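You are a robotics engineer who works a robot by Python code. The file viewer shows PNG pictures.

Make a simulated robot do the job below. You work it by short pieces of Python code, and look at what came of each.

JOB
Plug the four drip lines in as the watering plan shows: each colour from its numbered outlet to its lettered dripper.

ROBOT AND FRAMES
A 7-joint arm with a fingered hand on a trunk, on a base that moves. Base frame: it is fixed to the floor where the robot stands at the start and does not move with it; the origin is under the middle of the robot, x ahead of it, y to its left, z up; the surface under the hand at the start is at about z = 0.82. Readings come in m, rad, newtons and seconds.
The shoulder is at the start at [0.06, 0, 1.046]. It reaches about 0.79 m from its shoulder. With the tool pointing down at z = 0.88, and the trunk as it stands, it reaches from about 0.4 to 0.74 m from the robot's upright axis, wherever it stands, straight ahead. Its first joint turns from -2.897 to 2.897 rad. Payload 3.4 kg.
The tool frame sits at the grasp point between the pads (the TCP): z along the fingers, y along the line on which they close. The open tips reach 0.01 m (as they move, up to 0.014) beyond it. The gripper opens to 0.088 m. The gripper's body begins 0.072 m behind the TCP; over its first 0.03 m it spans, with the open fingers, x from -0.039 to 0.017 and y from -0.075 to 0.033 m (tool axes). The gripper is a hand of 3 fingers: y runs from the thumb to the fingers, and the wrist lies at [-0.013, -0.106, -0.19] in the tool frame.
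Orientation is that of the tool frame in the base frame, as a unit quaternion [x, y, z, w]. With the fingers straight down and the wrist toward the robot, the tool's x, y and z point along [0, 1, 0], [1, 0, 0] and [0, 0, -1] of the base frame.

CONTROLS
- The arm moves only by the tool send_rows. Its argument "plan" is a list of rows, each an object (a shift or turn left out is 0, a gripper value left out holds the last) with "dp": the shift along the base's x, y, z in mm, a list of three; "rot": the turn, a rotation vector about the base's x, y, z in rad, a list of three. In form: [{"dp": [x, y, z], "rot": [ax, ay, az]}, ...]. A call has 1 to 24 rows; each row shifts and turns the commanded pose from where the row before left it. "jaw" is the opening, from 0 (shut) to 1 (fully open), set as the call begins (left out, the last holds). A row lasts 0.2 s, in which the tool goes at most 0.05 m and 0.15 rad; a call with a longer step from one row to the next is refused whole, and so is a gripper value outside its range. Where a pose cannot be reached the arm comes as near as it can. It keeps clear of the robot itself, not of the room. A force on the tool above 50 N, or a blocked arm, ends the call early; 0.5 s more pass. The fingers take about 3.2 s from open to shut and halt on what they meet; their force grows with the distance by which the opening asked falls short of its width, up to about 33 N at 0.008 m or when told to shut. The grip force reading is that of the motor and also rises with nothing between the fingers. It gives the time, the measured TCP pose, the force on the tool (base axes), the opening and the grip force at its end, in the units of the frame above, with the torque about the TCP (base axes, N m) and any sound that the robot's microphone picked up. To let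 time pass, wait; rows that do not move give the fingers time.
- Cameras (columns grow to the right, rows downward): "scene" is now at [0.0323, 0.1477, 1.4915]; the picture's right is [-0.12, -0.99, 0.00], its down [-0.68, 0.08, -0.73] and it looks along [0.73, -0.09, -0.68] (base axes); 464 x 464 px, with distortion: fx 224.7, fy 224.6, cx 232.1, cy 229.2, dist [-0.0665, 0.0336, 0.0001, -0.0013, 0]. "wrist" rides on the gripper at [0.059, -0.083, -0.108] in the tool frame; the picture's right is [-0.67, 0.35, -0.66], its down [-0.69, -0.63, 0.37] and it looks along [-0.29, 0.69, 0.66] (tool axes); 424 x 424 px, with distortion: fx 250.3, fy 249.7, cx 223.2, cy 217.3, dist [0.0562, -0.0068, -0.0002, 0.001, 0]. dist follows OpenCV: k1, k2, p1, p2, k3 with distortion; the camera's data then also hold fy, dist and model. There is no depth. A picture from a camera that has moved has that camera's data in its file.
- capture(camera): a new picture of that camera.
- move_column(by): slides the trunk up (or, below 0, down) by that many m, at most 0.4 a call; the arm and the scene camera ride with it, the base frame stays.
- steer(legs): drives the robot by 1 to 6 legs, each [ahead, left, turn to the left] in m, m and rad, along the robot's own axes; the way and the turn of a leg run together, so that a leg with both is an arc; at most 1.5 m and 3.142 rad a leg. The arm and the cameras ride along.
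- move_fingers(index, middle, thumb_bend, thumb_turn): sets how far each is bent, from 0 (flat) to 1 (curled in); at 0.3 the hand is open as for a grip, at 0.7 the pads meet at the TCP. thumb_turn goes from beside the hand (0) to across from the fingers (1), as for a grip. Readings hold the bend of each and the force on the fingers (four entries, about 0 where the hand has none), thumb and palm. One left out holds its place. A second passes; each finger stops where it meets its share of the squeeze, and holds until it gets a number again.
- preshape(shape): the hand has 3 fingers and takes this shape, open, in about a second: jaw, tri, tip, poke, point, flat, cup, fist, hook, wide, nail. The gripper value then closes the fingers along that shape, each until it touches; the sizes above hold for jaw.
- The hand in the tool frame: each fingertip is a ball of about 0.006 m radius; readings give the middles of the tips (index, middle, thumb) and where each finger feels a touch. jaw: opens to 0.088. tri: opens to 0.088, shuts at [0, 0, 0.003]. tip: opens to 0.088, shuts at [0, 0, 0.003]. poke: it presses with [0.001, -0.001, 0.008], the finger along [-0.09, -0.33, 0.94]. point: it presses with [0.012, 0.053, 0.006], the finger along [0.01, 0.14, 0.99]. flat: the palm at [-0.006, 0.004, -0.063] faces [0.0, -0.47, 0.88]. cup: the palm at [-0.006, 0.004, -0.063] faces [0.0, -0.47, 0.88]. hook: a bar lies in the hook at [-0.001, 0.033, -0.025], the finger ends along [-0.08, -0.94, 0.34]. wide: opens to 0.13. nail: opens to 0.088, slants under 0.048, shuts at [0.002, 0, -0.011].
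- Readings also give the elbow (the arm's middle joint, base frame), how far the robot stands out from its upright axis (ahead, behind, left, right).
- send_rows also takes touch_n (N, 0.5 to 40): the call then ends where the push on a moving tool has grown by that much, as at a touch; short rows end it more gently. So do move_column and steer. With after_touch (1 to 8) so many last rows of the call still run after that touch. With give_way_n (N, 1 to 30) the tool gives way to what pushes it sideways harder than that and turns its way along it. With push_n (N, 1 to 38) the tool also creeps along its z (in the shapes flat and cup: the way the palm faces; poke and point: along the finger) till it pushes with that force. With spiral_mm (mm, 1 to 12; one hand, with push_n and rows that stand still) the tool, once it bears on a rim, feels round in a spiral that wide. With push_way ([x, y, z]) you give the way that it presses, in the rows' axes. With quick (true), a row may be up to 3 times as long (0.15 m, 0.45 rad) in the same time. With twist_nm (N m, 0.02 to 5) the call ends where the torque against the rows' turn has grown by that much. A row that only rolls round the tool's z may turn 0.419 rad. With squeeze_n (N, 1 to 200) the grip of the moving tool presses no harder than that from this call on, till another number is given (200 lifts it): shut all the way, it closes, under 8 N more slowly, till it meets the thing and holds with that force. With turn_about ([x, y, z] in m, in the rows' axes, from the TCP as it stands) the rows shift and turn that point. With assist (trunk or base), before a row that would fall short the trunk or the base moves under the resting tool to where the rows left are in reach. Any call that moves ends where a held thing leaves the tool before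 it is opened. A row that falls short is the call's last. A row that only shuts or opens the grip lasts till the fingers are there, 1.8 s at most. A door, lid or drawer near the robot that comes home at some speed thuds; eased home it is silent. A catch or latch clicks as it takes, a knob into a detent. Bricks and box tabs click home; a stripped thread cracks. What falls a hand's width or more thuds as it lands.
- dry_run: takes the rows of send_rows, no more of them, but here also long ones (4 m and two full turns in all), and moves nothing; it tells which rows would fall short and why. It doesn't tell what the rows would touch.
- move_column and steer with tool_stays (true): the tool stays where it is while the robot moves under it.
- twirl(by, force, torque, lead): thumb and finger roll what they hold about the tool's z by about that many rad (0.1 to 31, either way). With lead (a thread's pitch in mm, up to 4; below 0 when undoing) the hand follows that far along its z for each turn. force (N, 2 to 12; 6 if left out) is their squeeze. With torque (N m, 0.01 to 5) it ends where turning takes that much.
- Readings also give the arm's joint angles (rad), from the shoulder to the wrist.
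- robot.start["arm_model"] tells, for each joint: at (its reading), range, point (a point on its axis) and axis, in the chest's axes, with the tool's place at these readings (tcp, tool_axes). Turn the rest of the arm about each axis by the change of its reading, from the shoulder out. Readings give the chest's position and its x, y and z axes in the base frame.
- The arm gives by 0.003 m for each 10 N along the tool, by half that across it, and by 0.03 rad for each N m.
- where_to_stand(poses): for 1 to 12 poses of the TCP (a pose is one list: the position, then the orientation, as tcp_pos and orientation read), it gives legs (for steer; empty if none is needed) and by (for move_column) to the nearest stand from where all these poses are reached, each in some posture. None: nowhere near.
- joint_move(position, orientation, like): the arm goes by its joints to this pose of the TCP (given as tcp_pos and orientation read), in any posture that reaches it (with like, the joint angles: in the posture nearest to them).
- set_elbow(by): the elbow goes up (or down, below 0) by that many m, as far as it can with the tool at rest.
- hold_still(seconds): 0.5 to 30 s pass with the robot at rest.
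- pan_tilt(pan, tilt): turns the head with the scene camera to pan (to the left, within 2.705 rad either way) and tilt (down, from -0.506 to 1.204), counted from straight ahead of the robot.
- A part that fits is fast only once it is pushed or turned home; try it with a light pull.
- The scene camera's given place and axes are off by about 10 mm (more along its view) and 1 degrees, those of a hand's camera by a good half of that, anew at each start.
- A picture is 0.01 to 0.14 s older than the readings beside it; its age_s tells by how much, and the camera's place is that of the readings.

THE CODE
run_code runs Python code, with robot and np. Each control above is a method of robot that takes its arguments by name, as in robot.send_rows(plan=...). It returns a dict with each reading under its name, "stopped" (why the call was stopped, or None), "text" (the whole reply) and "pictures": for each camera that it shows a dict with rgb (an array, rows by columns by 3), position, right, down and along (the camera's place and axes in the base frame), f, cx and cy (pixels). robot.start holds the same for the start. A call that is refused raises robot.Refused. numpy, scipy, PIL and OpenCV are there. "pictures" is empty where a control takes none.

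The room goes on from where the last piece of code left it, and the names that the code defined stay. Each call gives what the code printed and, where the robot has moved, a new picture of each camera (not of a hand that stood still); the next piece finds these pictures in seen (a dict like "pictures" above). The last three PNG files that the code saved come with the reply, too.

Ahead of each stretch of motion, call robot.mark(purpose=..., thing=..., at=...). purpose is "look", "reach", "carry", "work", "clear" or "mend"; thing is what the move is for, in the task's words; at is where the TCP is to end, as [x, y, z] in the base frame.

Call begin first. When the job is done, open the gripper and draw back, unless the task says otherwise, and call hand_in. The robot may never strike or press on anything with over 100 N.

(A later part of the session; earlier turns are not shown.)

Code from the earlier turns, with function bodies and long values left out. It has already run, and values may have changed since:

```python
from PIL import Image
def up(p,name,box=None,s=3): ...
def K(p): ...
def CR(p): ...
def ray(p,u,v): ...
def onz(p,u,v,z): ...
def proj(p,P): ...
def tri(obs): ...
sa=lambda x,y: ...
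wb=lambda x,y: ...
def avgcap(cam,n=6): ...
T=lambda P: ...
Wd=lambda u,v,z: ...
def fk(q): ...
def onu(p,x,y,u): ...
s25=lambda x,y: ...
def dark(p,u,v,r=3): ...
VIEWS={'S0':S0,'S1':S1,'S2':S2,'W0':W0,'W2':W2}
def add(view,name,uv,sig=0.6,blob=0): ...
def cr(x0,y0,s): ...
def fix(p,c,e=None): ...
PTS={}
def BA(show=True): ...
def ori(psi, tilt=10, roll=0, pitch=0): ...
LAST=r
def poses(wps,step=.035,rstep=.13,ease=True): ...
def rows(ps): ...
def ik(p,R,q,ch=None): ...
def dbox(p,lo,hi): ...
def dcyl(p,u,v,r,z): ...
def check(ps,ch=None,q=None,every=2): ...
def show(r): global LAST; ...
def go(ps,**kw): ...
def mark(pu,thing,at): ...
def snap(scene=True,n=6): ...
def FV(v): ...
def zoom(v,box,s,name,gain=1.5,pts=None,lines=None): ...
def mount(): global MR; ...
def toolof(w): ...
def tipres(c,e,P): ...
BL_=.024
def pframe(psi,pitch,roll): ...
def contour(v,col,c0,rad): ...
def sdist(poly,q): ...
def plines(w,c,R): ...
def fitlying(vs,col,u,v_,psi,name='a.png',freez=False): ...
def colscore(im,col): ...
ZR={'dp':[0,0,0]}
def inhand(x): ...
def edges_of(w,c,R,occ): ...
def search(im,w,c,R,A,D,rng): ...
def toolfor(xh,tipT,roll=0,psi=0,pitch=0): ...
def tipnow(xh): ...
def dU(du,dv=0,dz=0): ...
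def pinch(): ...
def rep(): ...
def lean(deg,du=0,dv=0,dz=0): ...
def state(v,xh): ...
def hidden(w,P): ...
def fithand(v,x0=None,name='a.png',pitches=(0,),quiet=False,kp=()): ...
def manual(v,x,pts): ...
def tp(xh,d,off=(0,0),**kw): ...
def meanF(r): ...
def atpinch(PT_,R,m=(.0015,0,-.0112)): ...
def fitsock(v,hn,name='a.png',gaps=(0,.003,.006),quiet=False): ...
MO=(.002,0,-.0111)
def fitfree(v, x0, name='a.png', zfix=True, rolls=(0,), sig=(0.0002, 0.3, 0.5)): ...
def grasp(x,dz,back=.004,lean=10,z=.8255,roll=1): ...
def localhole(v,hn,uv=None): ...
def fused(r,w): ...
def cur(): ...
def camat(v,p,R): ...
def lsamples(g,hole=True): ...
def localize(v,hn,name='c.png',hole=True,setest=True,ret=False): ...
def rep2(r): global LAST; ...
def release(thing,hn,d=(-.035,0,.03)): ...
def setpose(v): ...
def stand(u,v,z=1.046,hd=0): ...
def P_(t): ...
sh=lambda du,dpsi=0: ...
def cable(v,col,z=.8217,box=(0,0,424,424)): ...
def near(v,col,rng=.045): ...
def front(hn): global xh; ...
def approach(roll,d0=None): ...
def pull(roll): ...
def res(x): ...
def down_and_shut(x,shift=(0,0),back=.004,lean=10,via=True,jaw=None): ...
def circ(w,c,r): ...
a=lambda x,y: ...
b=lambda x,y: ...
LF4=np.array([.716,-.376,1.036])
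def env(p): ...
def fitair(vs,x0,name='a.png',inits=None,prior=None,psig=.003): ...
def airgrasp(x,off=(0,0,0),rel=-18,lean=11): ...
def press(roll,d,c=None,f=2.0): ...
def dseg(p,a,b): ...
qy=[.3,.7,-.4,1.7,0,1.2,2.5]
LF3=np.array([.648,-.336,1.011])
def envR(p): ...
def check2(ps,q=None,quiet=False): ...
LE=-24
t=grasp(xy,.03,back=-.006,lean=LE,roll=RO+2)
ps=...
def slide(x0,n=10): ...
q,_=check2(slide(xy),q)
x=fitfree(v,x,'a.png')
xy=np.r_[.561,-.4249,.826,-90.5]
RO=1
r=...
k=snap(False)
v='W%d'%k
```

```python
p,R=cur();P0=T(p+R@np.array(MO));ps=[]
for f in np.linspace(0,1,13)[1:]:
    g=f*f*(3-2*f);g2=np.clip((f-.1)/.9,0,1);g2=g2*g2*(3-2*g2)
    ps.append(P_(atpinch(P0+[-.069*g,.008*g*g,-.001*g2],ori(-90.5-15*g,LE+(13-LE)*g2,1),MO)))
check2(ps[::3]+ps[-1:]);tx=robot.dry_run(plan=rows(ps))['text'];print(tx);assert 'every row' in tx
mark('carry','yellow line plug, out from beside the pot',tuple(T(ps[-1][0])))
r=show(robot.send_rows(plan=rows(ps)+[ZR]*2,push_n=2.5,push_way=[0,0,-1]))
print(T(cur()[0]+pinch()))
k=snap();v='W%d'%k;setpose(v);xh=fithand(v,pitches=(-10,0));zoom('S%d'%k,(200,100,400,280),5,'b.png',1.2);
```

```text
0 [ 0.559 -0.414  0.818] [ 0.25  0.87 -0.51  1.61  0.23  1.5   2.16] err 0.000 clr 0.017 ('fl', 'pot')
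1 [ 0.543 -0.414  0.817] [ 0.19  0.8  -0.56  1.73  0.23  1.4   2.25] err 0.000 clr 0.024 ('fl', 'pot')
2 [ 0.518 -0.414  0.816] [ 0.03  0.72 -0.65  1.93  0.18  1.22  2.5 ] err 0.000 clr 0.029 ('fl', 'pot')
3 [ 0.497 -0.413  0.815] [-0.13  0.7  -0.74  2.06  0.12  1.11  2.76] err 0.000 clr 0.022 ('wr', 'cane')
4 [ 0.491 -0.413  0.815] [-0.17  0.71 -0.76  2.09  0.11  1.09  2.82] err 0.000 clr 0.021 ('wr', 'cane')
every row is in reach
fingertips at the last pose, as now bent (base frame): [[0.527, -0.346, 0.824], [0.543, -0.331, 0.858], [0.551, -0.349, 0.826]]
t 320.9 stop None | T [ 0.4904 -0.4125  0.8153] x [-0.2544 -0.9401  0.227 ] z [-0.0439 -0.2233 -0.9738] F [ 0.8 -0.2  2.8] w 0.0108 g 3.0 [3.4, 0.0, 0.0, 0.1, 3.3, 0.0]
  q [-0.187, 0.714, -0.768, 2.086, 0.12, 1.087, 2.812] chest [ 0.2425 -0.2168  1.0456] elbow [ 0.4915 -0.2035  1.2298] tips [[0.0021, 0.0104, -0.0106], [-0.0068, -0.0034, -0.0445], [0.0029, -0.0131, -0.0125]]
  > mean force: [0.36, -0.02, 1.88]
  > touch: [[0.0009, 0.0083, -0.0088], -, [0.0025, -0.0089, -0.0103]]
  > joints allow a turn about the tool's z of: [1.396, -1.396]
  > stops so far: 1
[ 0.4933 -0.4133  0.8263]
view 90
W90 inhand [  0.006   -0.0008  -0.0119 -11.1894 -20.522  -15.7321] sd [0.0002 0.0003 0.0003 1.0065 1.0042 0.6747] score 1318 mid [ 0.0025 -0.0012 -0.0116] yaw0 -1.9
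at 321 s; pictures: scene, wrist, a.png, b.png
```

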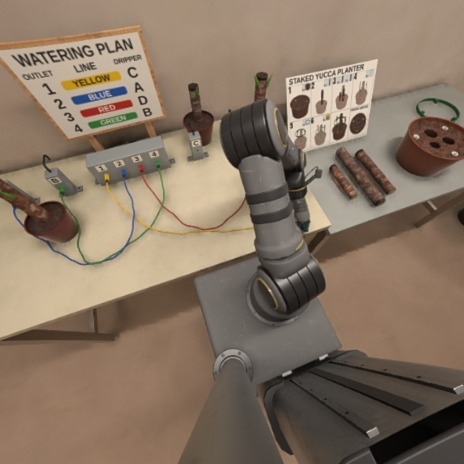

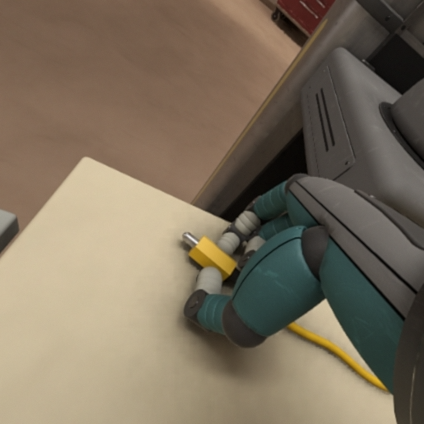

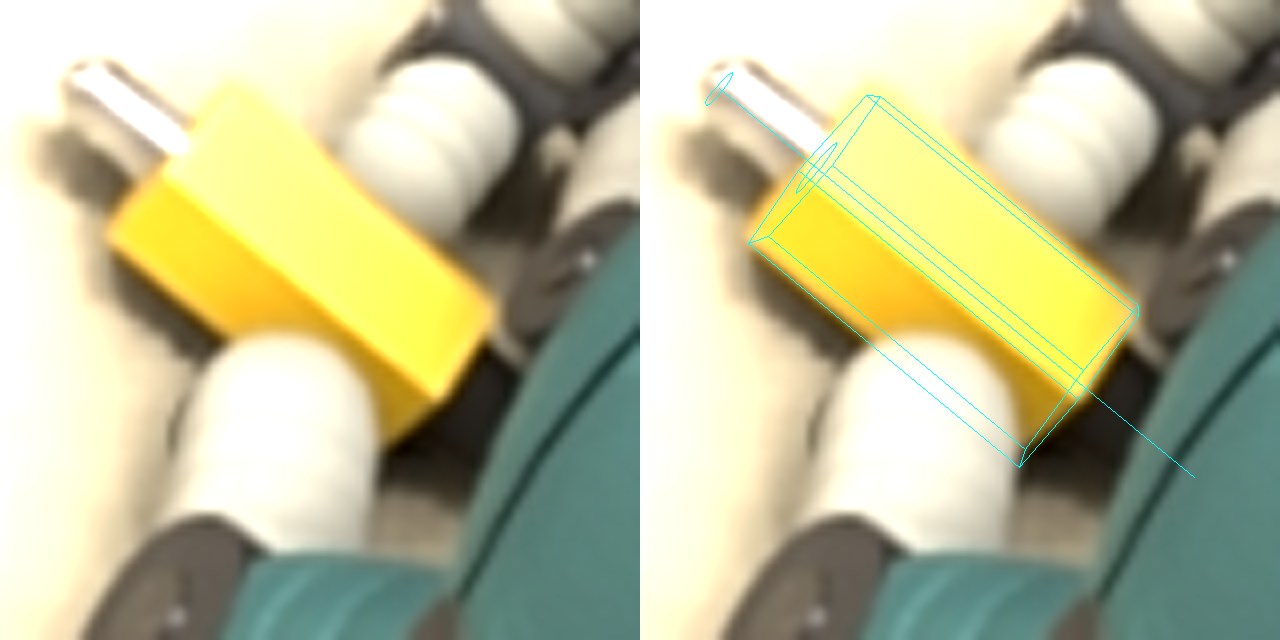

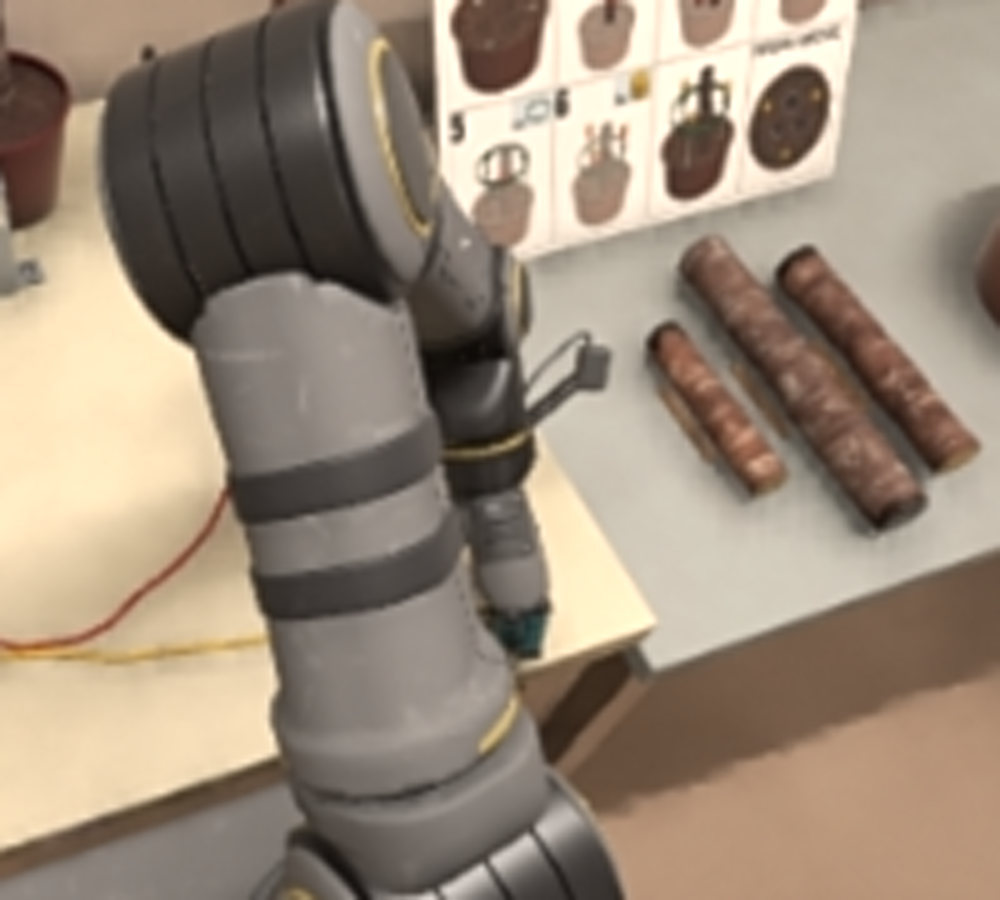

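```python
PTS['C']=PTS['C']+Wd(.0012,0,0)
h=T(PTS['C']);ROLL=16
xe=np.array([.006,-.001,-.0113,0,-9,-15])
tf=toolfor(xe,h+[-.056,0,.002],ROLL)
wps=[((.497,-.408,.87),ori(-101,12,4)),((.53,-.355,.965),ori(-84,12,10,3)),((.595,-.27,1.01),ori(-55,12,13,5)),((.70,-.20,.96),ori(-24,11,15,4)),tf]
ps=poses(wps,step=.033);check2(ps);q=check(ps,every=5);print(robot.dry_run(plan=rows(ps))['text'])
xh=fithand(v,x0=np.array([.006,-.001,-.012,-3,-12,-9]));state(v,xh)
```

```text
0 [ 0.493 -0.413  0.831] [-0.22  0.65 -0.8   2.11  0.09  1.1   2.81] err 0.000 clr 0.021 ('wr', 'cane')
1 [ 0.496 -0.409  0.863] [-0.3   0.51 -0.87  2.14  0.01  1.15  2.81] err 0.000 clr 0.032 ('wr', 'leaf3')
2 [ 0.502 -0.401  0.894] [-0.42  0.36 -0.94  2.18 -0.11  1.19  2.86] err 0.000 clr 0.049 ('fl', 'leaf3')
3 [ 0.51  -0.388  0.922] [-0.56  0.2  -0.99  2.2  -0.23  1.26  2.94] err 0.000 clr 0.056 ('fl', 'leaf3')
4 [ 0.52  -0.37   0.948] [-0.72  0.04 -1.04  2.21 -0.34  1.34  3.  ] err 0.005 clr 0.060 ('fl', 'leaf3')
5 [ 0.533 -0.351  0.969] [-0.55 -0.07 -0.74  2.21 -0.4   1.4   3.  ] err 0.016 clr 0.063 ('fl', 'leaf3')
6 [ 0.547 -0.33   0.985] [-0.42 -0.11 -0.52  2.19 -0.42  1.43  3.  ] err 0.009 clr 0.063 ('thumb', 'leaf3')
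7 [ 0.563 -0.308  0.998] [-0.44 -0.12 -0.44  2.16 -0.43  1.46  3.  ] err 0.001 clr 0.067 ('thumb', 'leaf3')
8 [ 0.58  -0.285  1.008] [-0.49 -0.12 -0.4   2.13 -0.44  1.46  2.97] err 0.000 clr 0.078 ('thumb', 'leaf3')
9 [ 0.6   -0.266  1.01 ] [-0.52 -0.09 -0.37  2.09 -0.45  1.43  2.91] err 0.000 clr 0.080 ('fing', 'leaf3')
10 [ 0.623 -0.247  1.004] [-0.54 -0.03 -0.36  2.05 -0.45  1.37  2.82] err 0.000 clr 0.073 ('fing', 'leaf3')
11 [ 0.647 -0.23   0.992] [-0.56  0.05 -0.35  2.   -0.44  1.3   2.73] err 0.000 clr 0.072 ('fing', 'leaf3')
12 [ 0.672 -0.214  0.978] [-0.56  0.14 -0.34  1.95 -0.43  1.22  2.64] err 0.000 clr 0.081 ('fing', 'leaf3')
13 [ 0.697 -0.201  0.962] [-0.54  0.22 -0.33  1.9  -0.42  1.14  2.53] err 0.000 clr 0.093 ('fing', 'pot')
14 [ 0.721 -0.19   0.944] [-0.52  0.32 -0.31  1.83 -0.39  1.07  2.42] err 0.000 clr 0.089 ('fing', 'pot')
15 [ 0.743 -0.181  0.922] [-0.48  0.43 -0.29  1.75 -0.36  1.02  2.31] err 0.000 clr 0.091 ('fing', 'pot')
16 [ 0.764 -0.173  0.898] [-0.45  0.53 -0.26  1.67 -0.34  0.97  2.21] err 0.000 clr 0.099 ('fing', 'pot')
17 [ 0.783 -0.167  0.872] [-0.4   0.64 -0.23  1.59 -0.33  0.92  2.11] err 0.000 clr 0.112 ('fing', 'pot')
18 [ 0.792 -0.165  0.859] [-0.38  0.69 -0.21  1.54 -0.33  0.9   2.07] err 0.000 clr 0.121 ('fing', 'pot')
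0 [ 0.493 -0.413  0.831] [-0.22  0.65 -0.8   2.11  0.09  1.1   2.81] err 0.000 clr 0.007 ('wr', 'cane1')
1 [ 0.496 -0.409  0.863] [-0.3   0.51 -0.87  2.14  0.01  1.15  2.81] err 0.000 clr 0.018 ('wr', 'cane1')
4 [ 0.52  -0.37   0.948] [-0.72  0.04 -1.04  2.21 -0.34  1.34  3.  ] err 0.005 clr 0.062 ('fl', 'leaf3')
5 [ 0.533 -0.351  0.969] [-0.55 -0.07 -0.74  2.21 -0.4   1.4   3.  ] err 0.016 clr 0.077 ('palm', 'leaf3')
6 [ 0.547 -0.33   0.985] [-0.42 -0.11 -0.52  2.19 -0.42  1.43  3.  ] err 0.009 clr 0.071 ('thumb', 'leaf3')
7 [ 0.563 -0.308  0.998] [-0.44 -0.12 -0.44  2.16 -0.43  1.46  3.  ] err 0.001 clr 0.071 ('thumb', 'leaf3')
10 [ 0.623 -0.247  1.004] [-0.54 -0.03 -0.36  2.05 -0.45  1.37  2.82] err 0.000 clr 0.071 ('fing', 'leaf3')
15 [ 0.743 -0.181  0.922] [-0.48  0.43 -0.29  1.75 -0.36  1.02  2.31] err 0.000 clr 0.092 ('fing', 'pot1')
18 [ 0.792 -0.165  0.859] [-0.38  0.69 -0.21  1.54 -0.33  0.9   2.07] err 0.000 clr 0.051 ('cam', 'C')
every row is in reach
fingertips at the last pose, as now bent (base frame): [[0.806, -0.077, 0.866], [0.792, -0.076, 0.9], [0.804, -0.056, 0.873]]
W90 inhand [  0.0066  -0.0007  -0.0118  -5.9737 -14.2994 -14.1916] sd [0.0002 0.0003 0.0003 0.9129 1.0424 0.6222] score 1155 mid [ 0.0025 -0.0012 -0.0116] yaw0 -1.9
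  tip-hole [-0.3887 -0.2688 -0.0415] centre-hole [-0.3813 -0.2491 -0.041 ] yaw,pitch [-53.6  -1.4]
at 321 s; pictures: scene, wrist, a.png
```

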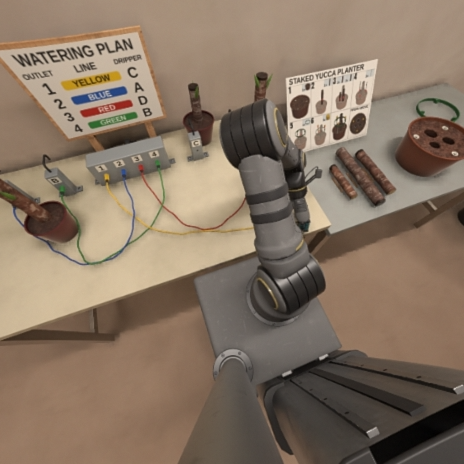

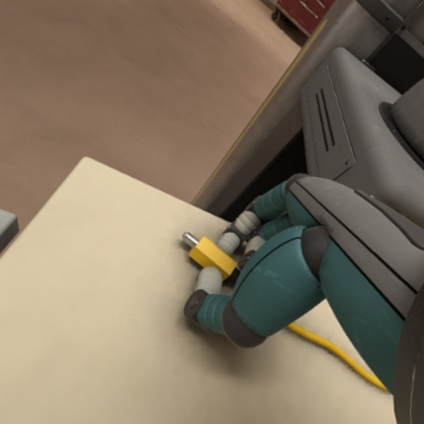

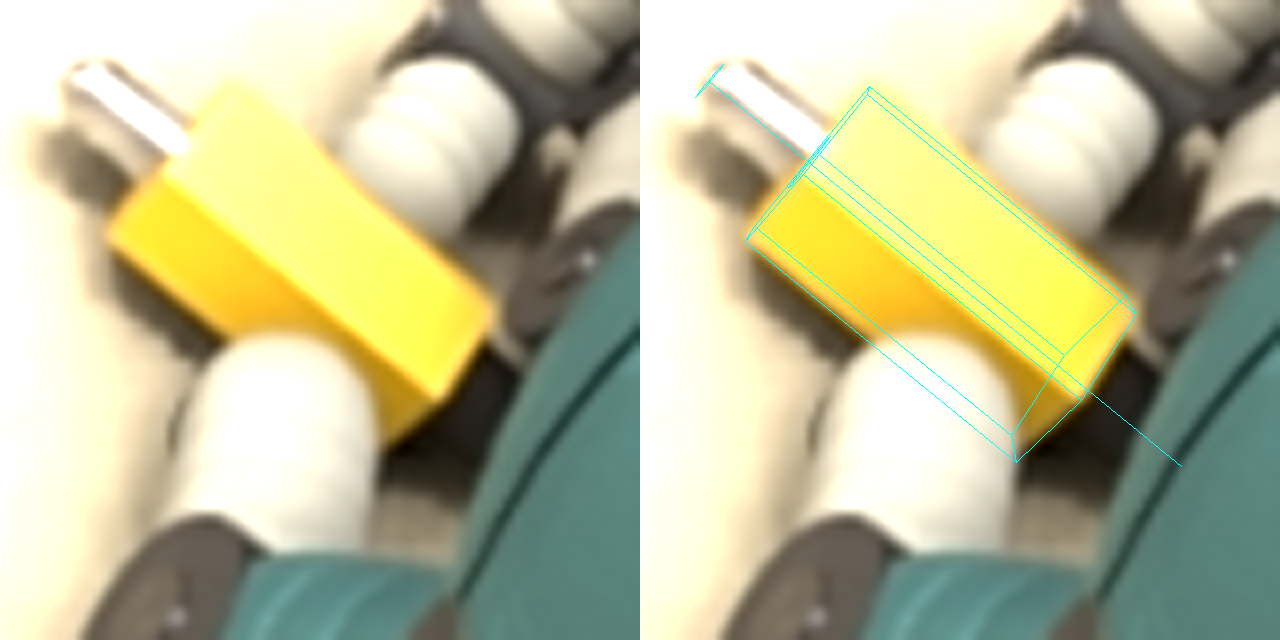

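```python
wps=[((.496,-.41,.87),ori(-101,10,5)),((.535,-.365,.965),ori(-79,8,11)),((.603,-.278,1.005),ori(-50,10,13)),((.705,-.20,.957),ori(-22,11,15,2)),tf]
ps=poses(wps,step=.033);qq=LAST['joint angles'];m7=0
for p_,R_ in ps:
    qq,e,_=ik(p_,R_,qq,None);m7=max(m7,qq[6])
cl=min(check2(ps,quiet=True)[1]);print(m7,cl);assert m7<2.93 and cl[0]>.018
mark('carry','yellow line plug to dripper C',tf[0])
r=show(robot.send_rows(plan=[ZR,ZR]+[{'dp':[0,0,8]}]*2,jaw=0,squeeze_n=14))
assert not r['stopped'] and r['finger forces'][0]>3
r=go(poses(wps,step=.033))
v=front('C')
```

```text
2.8442393217298765 (np.float64(0.023404793282238844), 'wr', 'cane')
t 322.4 stop None | T [ 0.4891 -0.4119  0.8304] x [-0.2544 -0.9401  0.227 ] z [-0.0439 -0.2233 -0.9738] F [ 0.2 -0.7  0.2] w 0.0088 g 6.2 [4.7, 0.0, 0.0, 0.0, 4.7, 0.0]
  q [-0.211, 0.668, -0.799, 2.093, 0.094, 1.122, 2.815] chest [ 0.2425 -0.2168  1.0455] elbow [ 0.4843 -0.2004  1.2341] tips [[0.0028, 0.0089, -0.0111], [-0.0069, -0.0021, -0.049], [0.002, -0.0124, -0.012]]
  > touch: [[0.0026, 0.0063, -0.0115], -, [0.0014, -0.0081, -0.0105]]
  > joints allow a turn about the tool's z of: [1.396, -1.396]
  > stops so far: 1
t 327.1 stop None | T [ 0.7919 -0.1636  0.8576] x [ 0.9876 -0.0434  0.1507] z [ 0.1568  0.2734 -0.949 ] F [ 0.2 -0.   0.9] w 0.0081 g 6.9 [6.0, 0.0, 0.1, 0.0, 5.8, 0.0]
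  q [-0.527, 0.723, -0.415, 1.541, -0.152, 0.881, 1.957] chest [ 0.2428 -0.2164  1.0455] elbow [ 0.4754 -0.1306  1.2203] tips [[0.0028, 0.0089, -0.0111], [-0.0069, -0.0021, -0.049], [0.0027, -0.0123, -0.0106]]
  > touch: [[0.0022, 0.0049, -0.0102], -, [0.0032, -0.008, -0.0113]]
  > joints allow a turn about the tool's z of: [1.571, -6.283]
  > stops so far: 1
view 91
W91 C corr mm [-0.3  0.6 -0.2] rot [-0.0001  0.0001  0.0001] rms px 0.10 sd [0.13 0.14 0.28]
W91 inhand [  0.0072  -0.0009  -0.0119  -2.3598  -4.1456 -22.5971] sd [0.0002 0.0004 0.0004 0.6324 0.7377 0.8313] score 1056 mid [ 0.0027 -0.0015 -0.0109] yaw0 0.3
  tip-hole [-0.0545 -0.001   0.0026] centre-hole [-0.0755  0.0003  0.0011] yaw,pitch [-3.6  3.9]
at 327 s; pictures: scene, wrist, c.png, a.png, b.png
```

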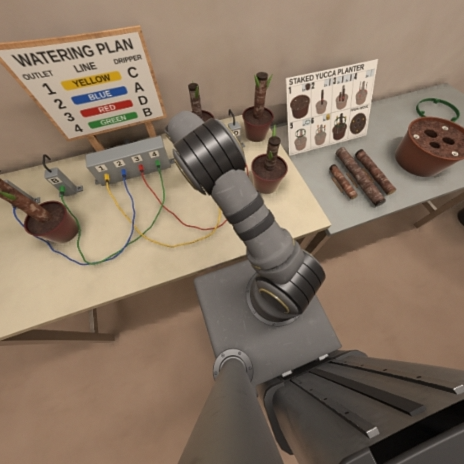

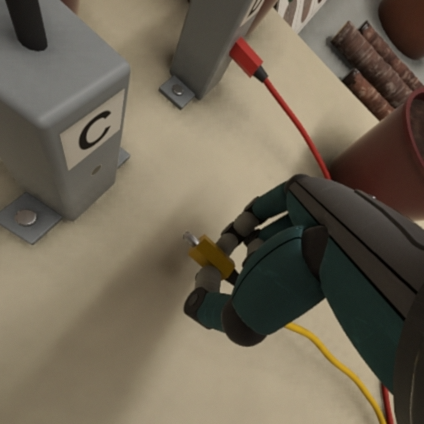

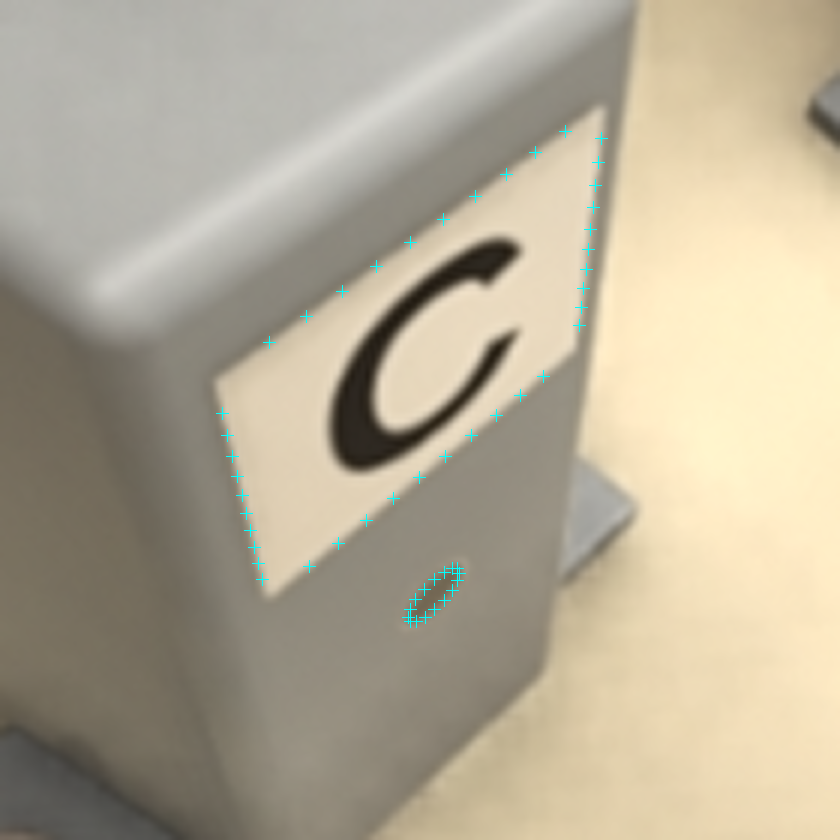

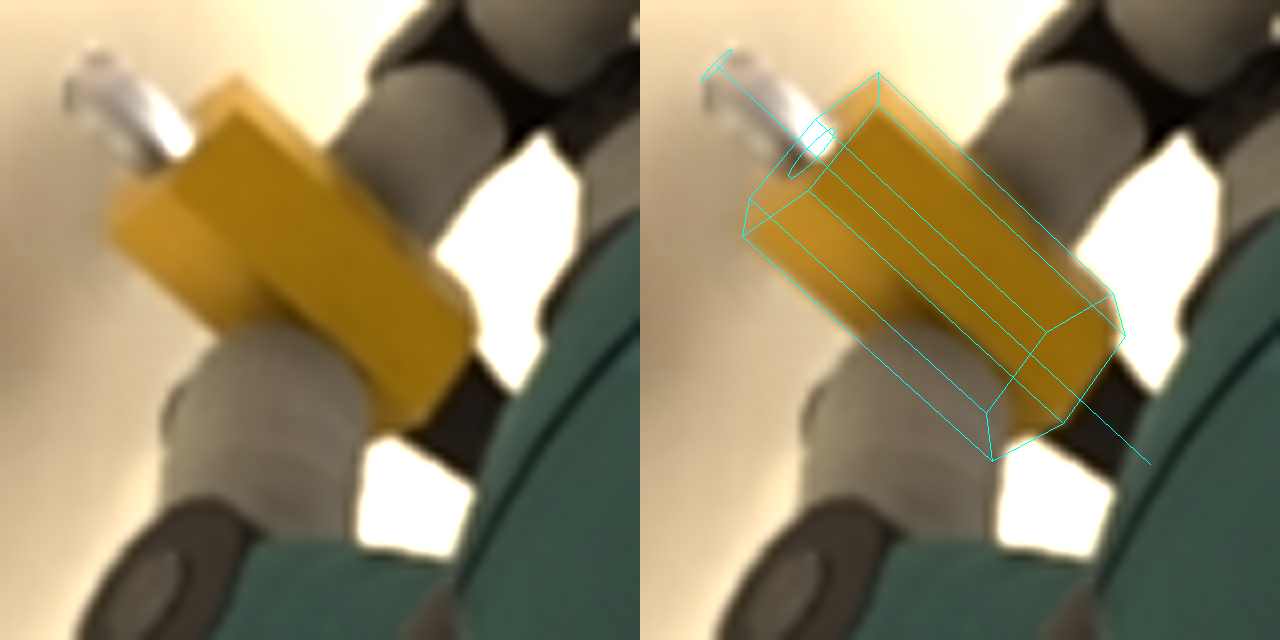

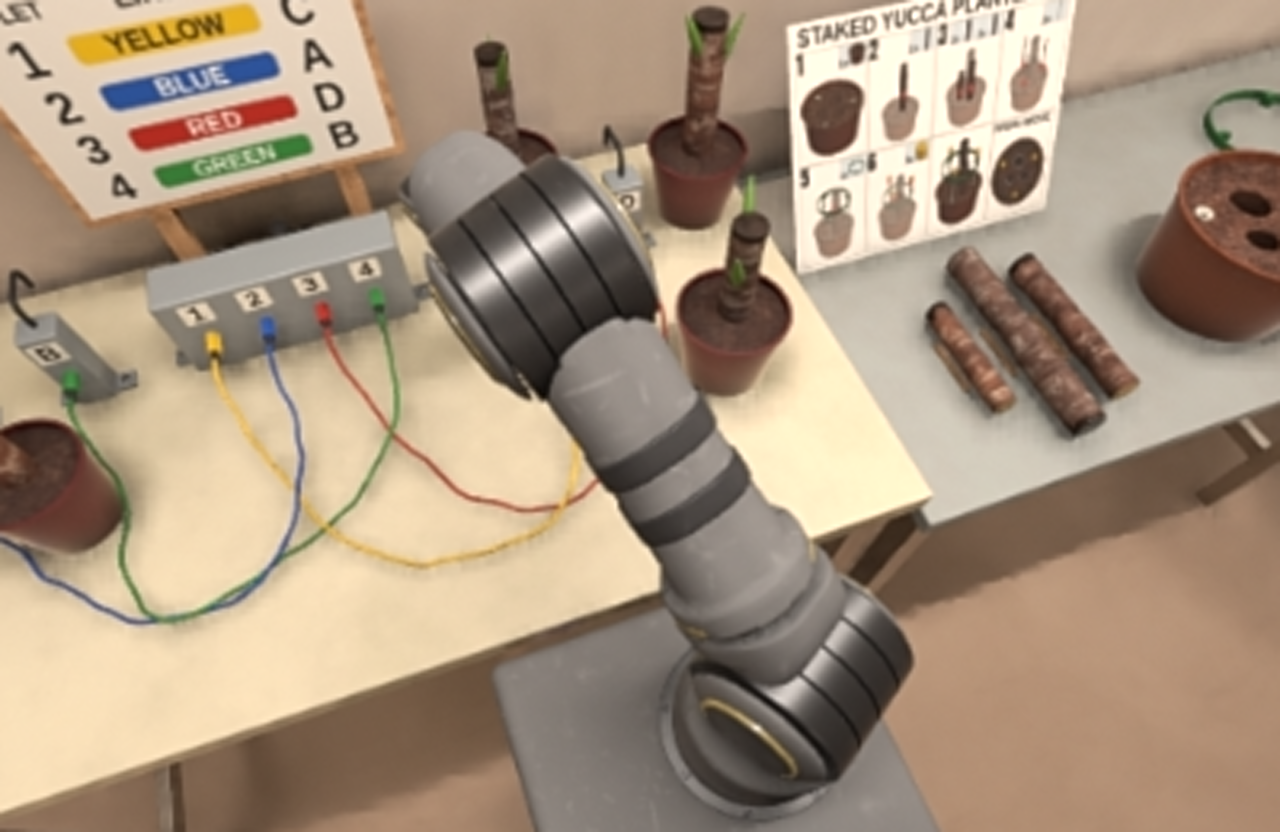

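```python
mark('work','yellow line plug into dripper C',toolfor(xh,h+[.009,0,0],ROLL)[0])
d,F,M=rep2(robot.send_rows(plan=rows([tp(xh,d/1000,roll=ROLL,pitch=1.5) for d in(-46,-35,-24,-15,-10,-8)])))
k=snap(False);v='W%d'%k;setpose(v);xh2=fithand(v,x0=xh);state(v,xh2)
w=FV(v);p,Rt=toolof(VIEWS[v]);c,Rh=inhand(xh)
zoom(v,(60,130,280,350),5,'b.png',1.5,pts=proj(w,np.array([PTS['C'],Wd(*(h+[.018,-.032,-.0423])),Wd(*(h+[.018,.032,-.0423]))])),lines=plines(w,p+Rt@c,Rt@Rh))
```

```text
t 328.7 tip [-9.7 -1.5  0.9] pinch [-35.   -0.6  -0.9] F [-0.4 -0.8 -0.4] M [0.024 0.015 0.01 ] ff [6.0, 0.1, 0.1, 0.0, 5.8, 0.0] tips [0.0028, 0.0089, -0.0111] [0.0027, -0.0123, -0.0106] ['touch: [[0.0031, 0.0052, -0.011], -, [0.0033, -0.0082, -0.0105]]', 'stops so far: 1']
view 92
W92 inhand [  0.0073  -0.001   -0.0121  -3.2287  -3.2112 -22.9462] sd [0.0002 0.0003 0.0003 0.7284 0.8046 0.9345] score 1069 mid [ 0.0027 -0.0015 -0.0109] yaw0 0.3
  tip-hole [-0.0096 -0.0019  0.0014] centre-hole [-0.0306 -0.0015  0.0006] yaw,pitch [-1.1  2.2]
at 329 s; pictures: scene, wrist, a.png, b.png
```

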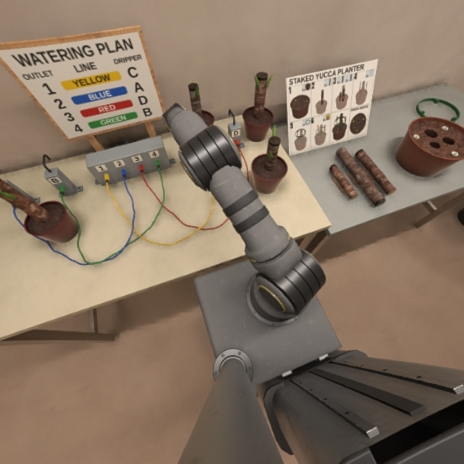

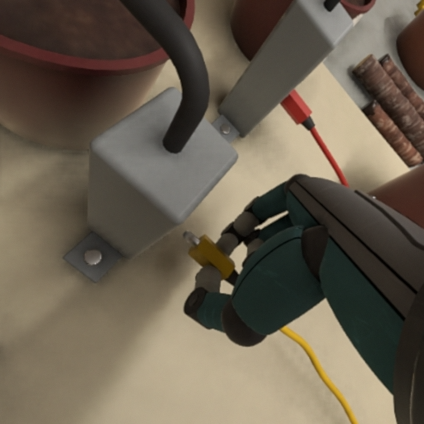

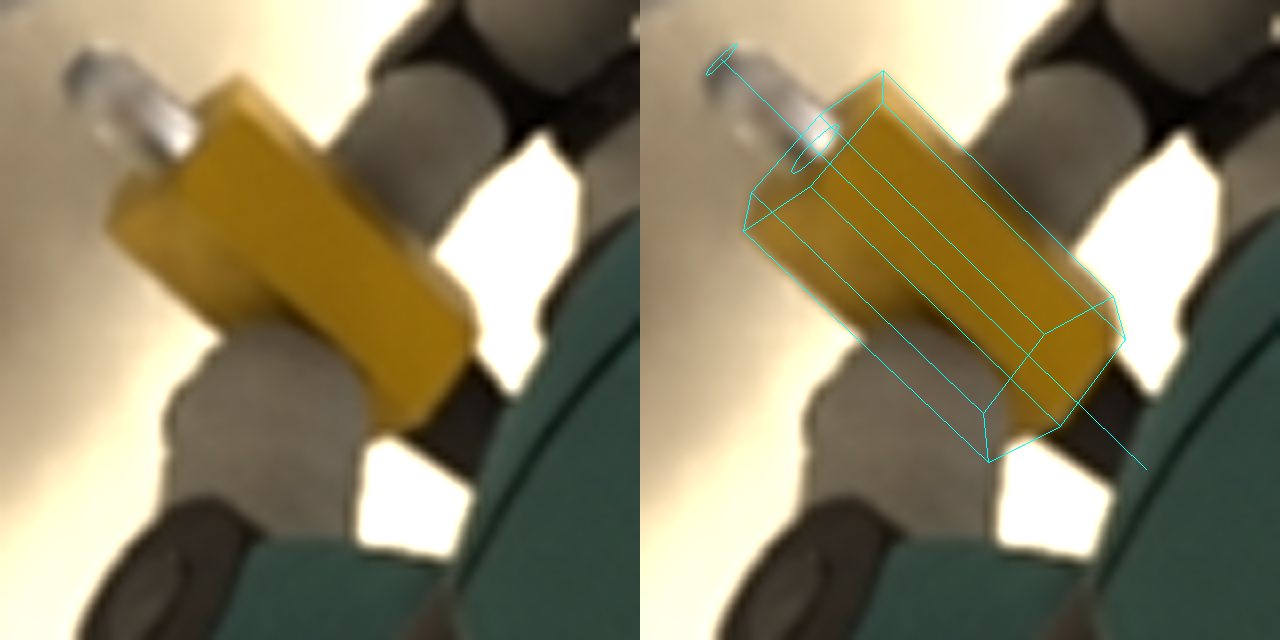

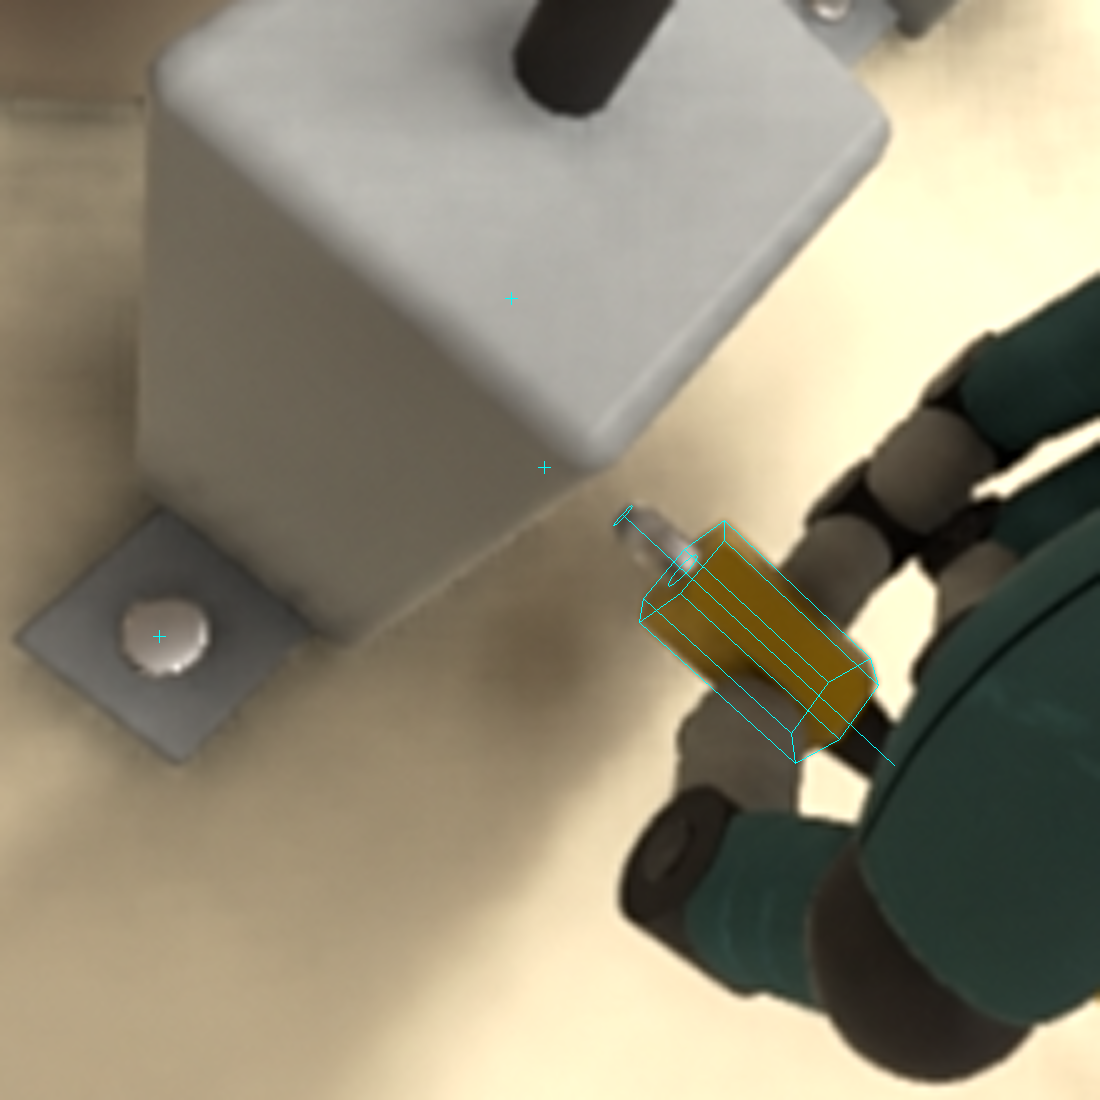

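```python
xh=xh2.copy()
def press2(roll,d,c,f=2.0,lean=3.):
    ts=np.array([np.cos(np.radians(roll)),np.sin(np.radians(roll))])
    d,F,M=rep2(robot.send_rows(plan=[dU(1.2,*c),dU(1.5),dU(1.5+(-d[0]*1000-2)*.6)]+[ZR]*2))
    if F[0]<-4.5 or np.hypot(*F[1:])>2.5: print('resistance at the mouth');return False
    ff=ts*f+[0,-1.0];p,R=cur();rv=R[:,1]*np.radians(lean)/4;sh=-np.cross(rv,R@np.array(MO))*1000
    row={'dp':[float(x) for x in Wd(1.6,*(ff/4))+sh],'rot':[float(x) for x in rv]}
    r=robot.send_rows(plan=[row]*4+[ZR]*2);d,F,M=rep2(r)
    for i in range(4):
        if 'snap' in r['text']:return True
        if F[0]<-15.5 or r['stopped']:return False
        c=np.clip(np.array([-M[2],M[1]])/.035*.6,-1.5,1.5)+ts*.3;du=3.4 if np.hypot(*M[1:])<.06 else 1.5
        r=robot.send_rows(plan=[dU(du/3,*(c/3))]*3+[ZR]*2);d,F,M=rep2(r)
    return 'snap' in r['text']
R=cur()[1];assert np.cross(R[:,1],R[:,0])[2]>0
d,F,M=rep2(robot.send_rows(plan=[dU(3,.7,-.5),dU(2.5,.5,-.3),dU(1.5)]))
ok=press2(ROLL,d,-np.clip(d[1:]*1000,-1.5,1.5)*.35,1.8);print(ok)
if ok: F=pull(ROLL)
k=snap(False);v='W%d'%k;setpose(v);zoom(v,(130,170,290,330),6,'b.png',1.6)
```

```text
t 329.6 tip [-0.3 -0.3  0.8] pinch [-25.7   1.   -1.6] F [ 0.2 -0.4  0.7] M [-0.005  0.008  0.063] ff [5.9, 0.1, 0.0, 0.0, 5.8, 0.0] tips [0.0028, 0.0089, -0.0111] [0.0027, -0.0123, -0.0106] ['touch: [[0.0034, 0.0045, -0.0111], -, [0.003, -0.0081, -0.0106]]', 'stops so far: 1']
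t 331.3 tip [ 2.9 -0.7 -0.4] pinch [-23.2   0.6  -2.6] F [-2.   0.3  0.1] M [-0.015  0.032 -0.034] ff [6.0, 0.0, 0.0, 0.0, 6.4, 0.0] tips [0.0022, 0.0087, -0.0097] [0.002, -0.0123, -0.0124] ['touch: [[0.0027, 0.0066, -0.0116], -, [0.0015, -0.0073, -0.011]]', 'stops so far: 1']
t 332.6 tip [5.5 0.3 0.3] pinch [-20.2   1.6  -3.4] F [-8.1 -1.5 -1.3] M [-0.021 -0.035  0.014] ff [12.1, 0.0, 0.0, 0.1, 10.8, 0.0] tips [0.0022, 0.0087, -0.0097] [0.0024, -0.0109, -0.012] ['touch: [[0.0037, 0.0066, -0.0106], -, [0.0017, -0.0069, -0.0113]]', 'stops so far: 1']
t 333.7 tip [8.2 1.1 0.1] pinch [-18.1   1.2  -4. ] F [-13.3  -1.   -1.3] M [ 0.039  0.078 -0.011] ff [11.7, 0.0, 0.0, 0.0, 11.2, 0.0] tips [0.0022, 0.0098, -0.0097] [0.001, -0.0096, -0.0122] ['touch: [[0.003, 0.0067, -0.0108], -, [0.0011, -0.0071, -0.0113]]', 'stops so far: 1']
t 334.8 tip [10.2  0.4  1.6] pinch [-16.1   0.5  -2.5] F [-9.3 -0.4 -0.5] M [-0.011  0.003 -0.028] ff [11.8, 0.0, 0.1, 0.0, 10.8, 0.0] tips [0.0022, 0.0098, -0.0097] [0.001, -0.0096, -0.0122] ['touch: [[0.0034, 0.0073, -0.0102], -, [0.0011, -0.0069, -0.0123]]', 'stops so far: 1']
t 335.9 tip [12.5  1.3  1.1] pinch [-13.7   1.3  -2.6] F [-14.1  -1.4  -0.9] M [ 0.025 -0.002  0.005] ff [12.7, 0.1, 0.0, 0.0, 11.0, 0.0] tips [0.0022, 0.0098, -0.0097] [0.0015, -0.0097, -0.0129] ['touch: [[0.003, 0.007, -0.0099], -, [0.0015, -0.0053, -0.0119]]', 'stops so far: 1']
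t 337.0 tip [15.9  1.1  1.1] pinch [-10.3   1.1  -2.6] F [-13.7  -2.3  -1.7] M [ 0.007  0.046 -0.   ] ff [12.8, 0.1, 0.1, 0.0, 10.5, 0.0] tips [0.0022, 0.0098, -0.0097] [0.0015, -0.0097, -0.0129] ['touch: [[0.0032, 0.0071, -0.0101], -, [0.0025, -0.0058, -0.0128]]', 'stops so far: 1']
False
view 93
at 337 s; pictures: scene, wrist, b.png
```

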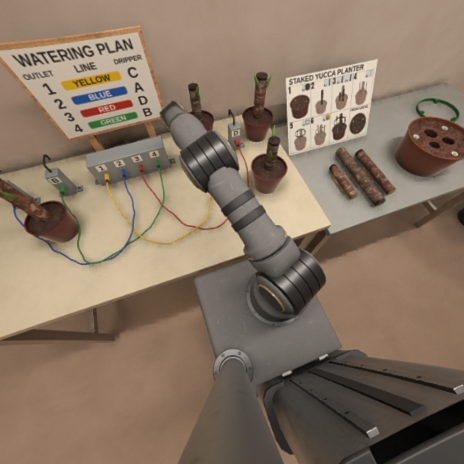

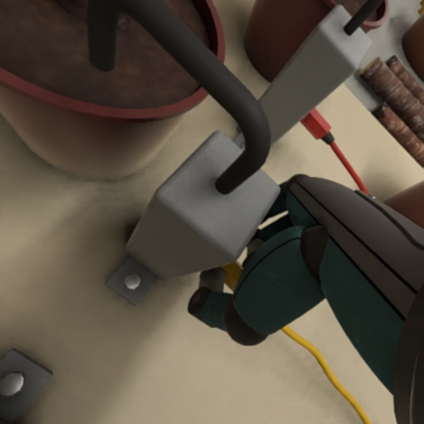

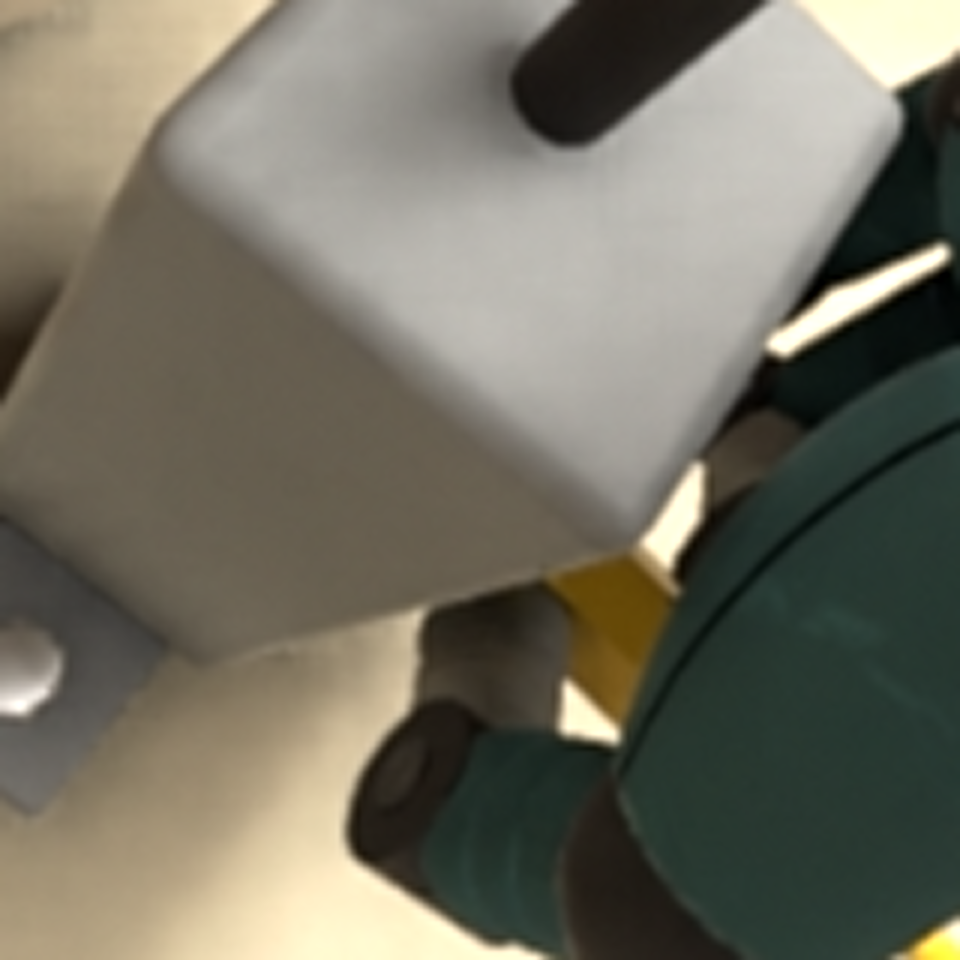

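```python
w=FV(v);ims=[]
for pi,ya in((0,0),(4,0),(8,0),(0,-4),(4,-4),(8,4)):
    R=pframe(ya,pi,-7);c=Wd(*(h+[.002,0,0]))-R[:,0]*(BL_/2+.005)
    ims.append(zoom(v,(190,235,260,305),7,None,2.2,lines=plines(w,c,R)))
Image.fromarray(np.vstack([np.hstack(ims[:3]),np.hstack(ims[3:])])).save('a.png')
zoom(v,(90,120,300,330),5,'b.png',1.5,pts=proj(w,np.array([PTS['C'],Wd(*(h+[.018,.032,-.0423]))])))
zoom(v,(210,250,260,300),18,'c.png',2.5);p,R=cur();print(T(R[:,0]),T(R[:,2]),[T(p+R@np.array(t))-h for t in ([0.0032, 0.0071, -0.0101],[0.0025, -0.0058, -0.0128])])
```

```text
[ 0.9884 -0.0018  0.1517] [ 0.1464  0.2739 -0.9505] [array([-0.0085, -0.0053, -0.0054]), array([-0.0101,  0.0063,  0.0005])]
at 337 s; pictures: a.png, b.png, c.png
```

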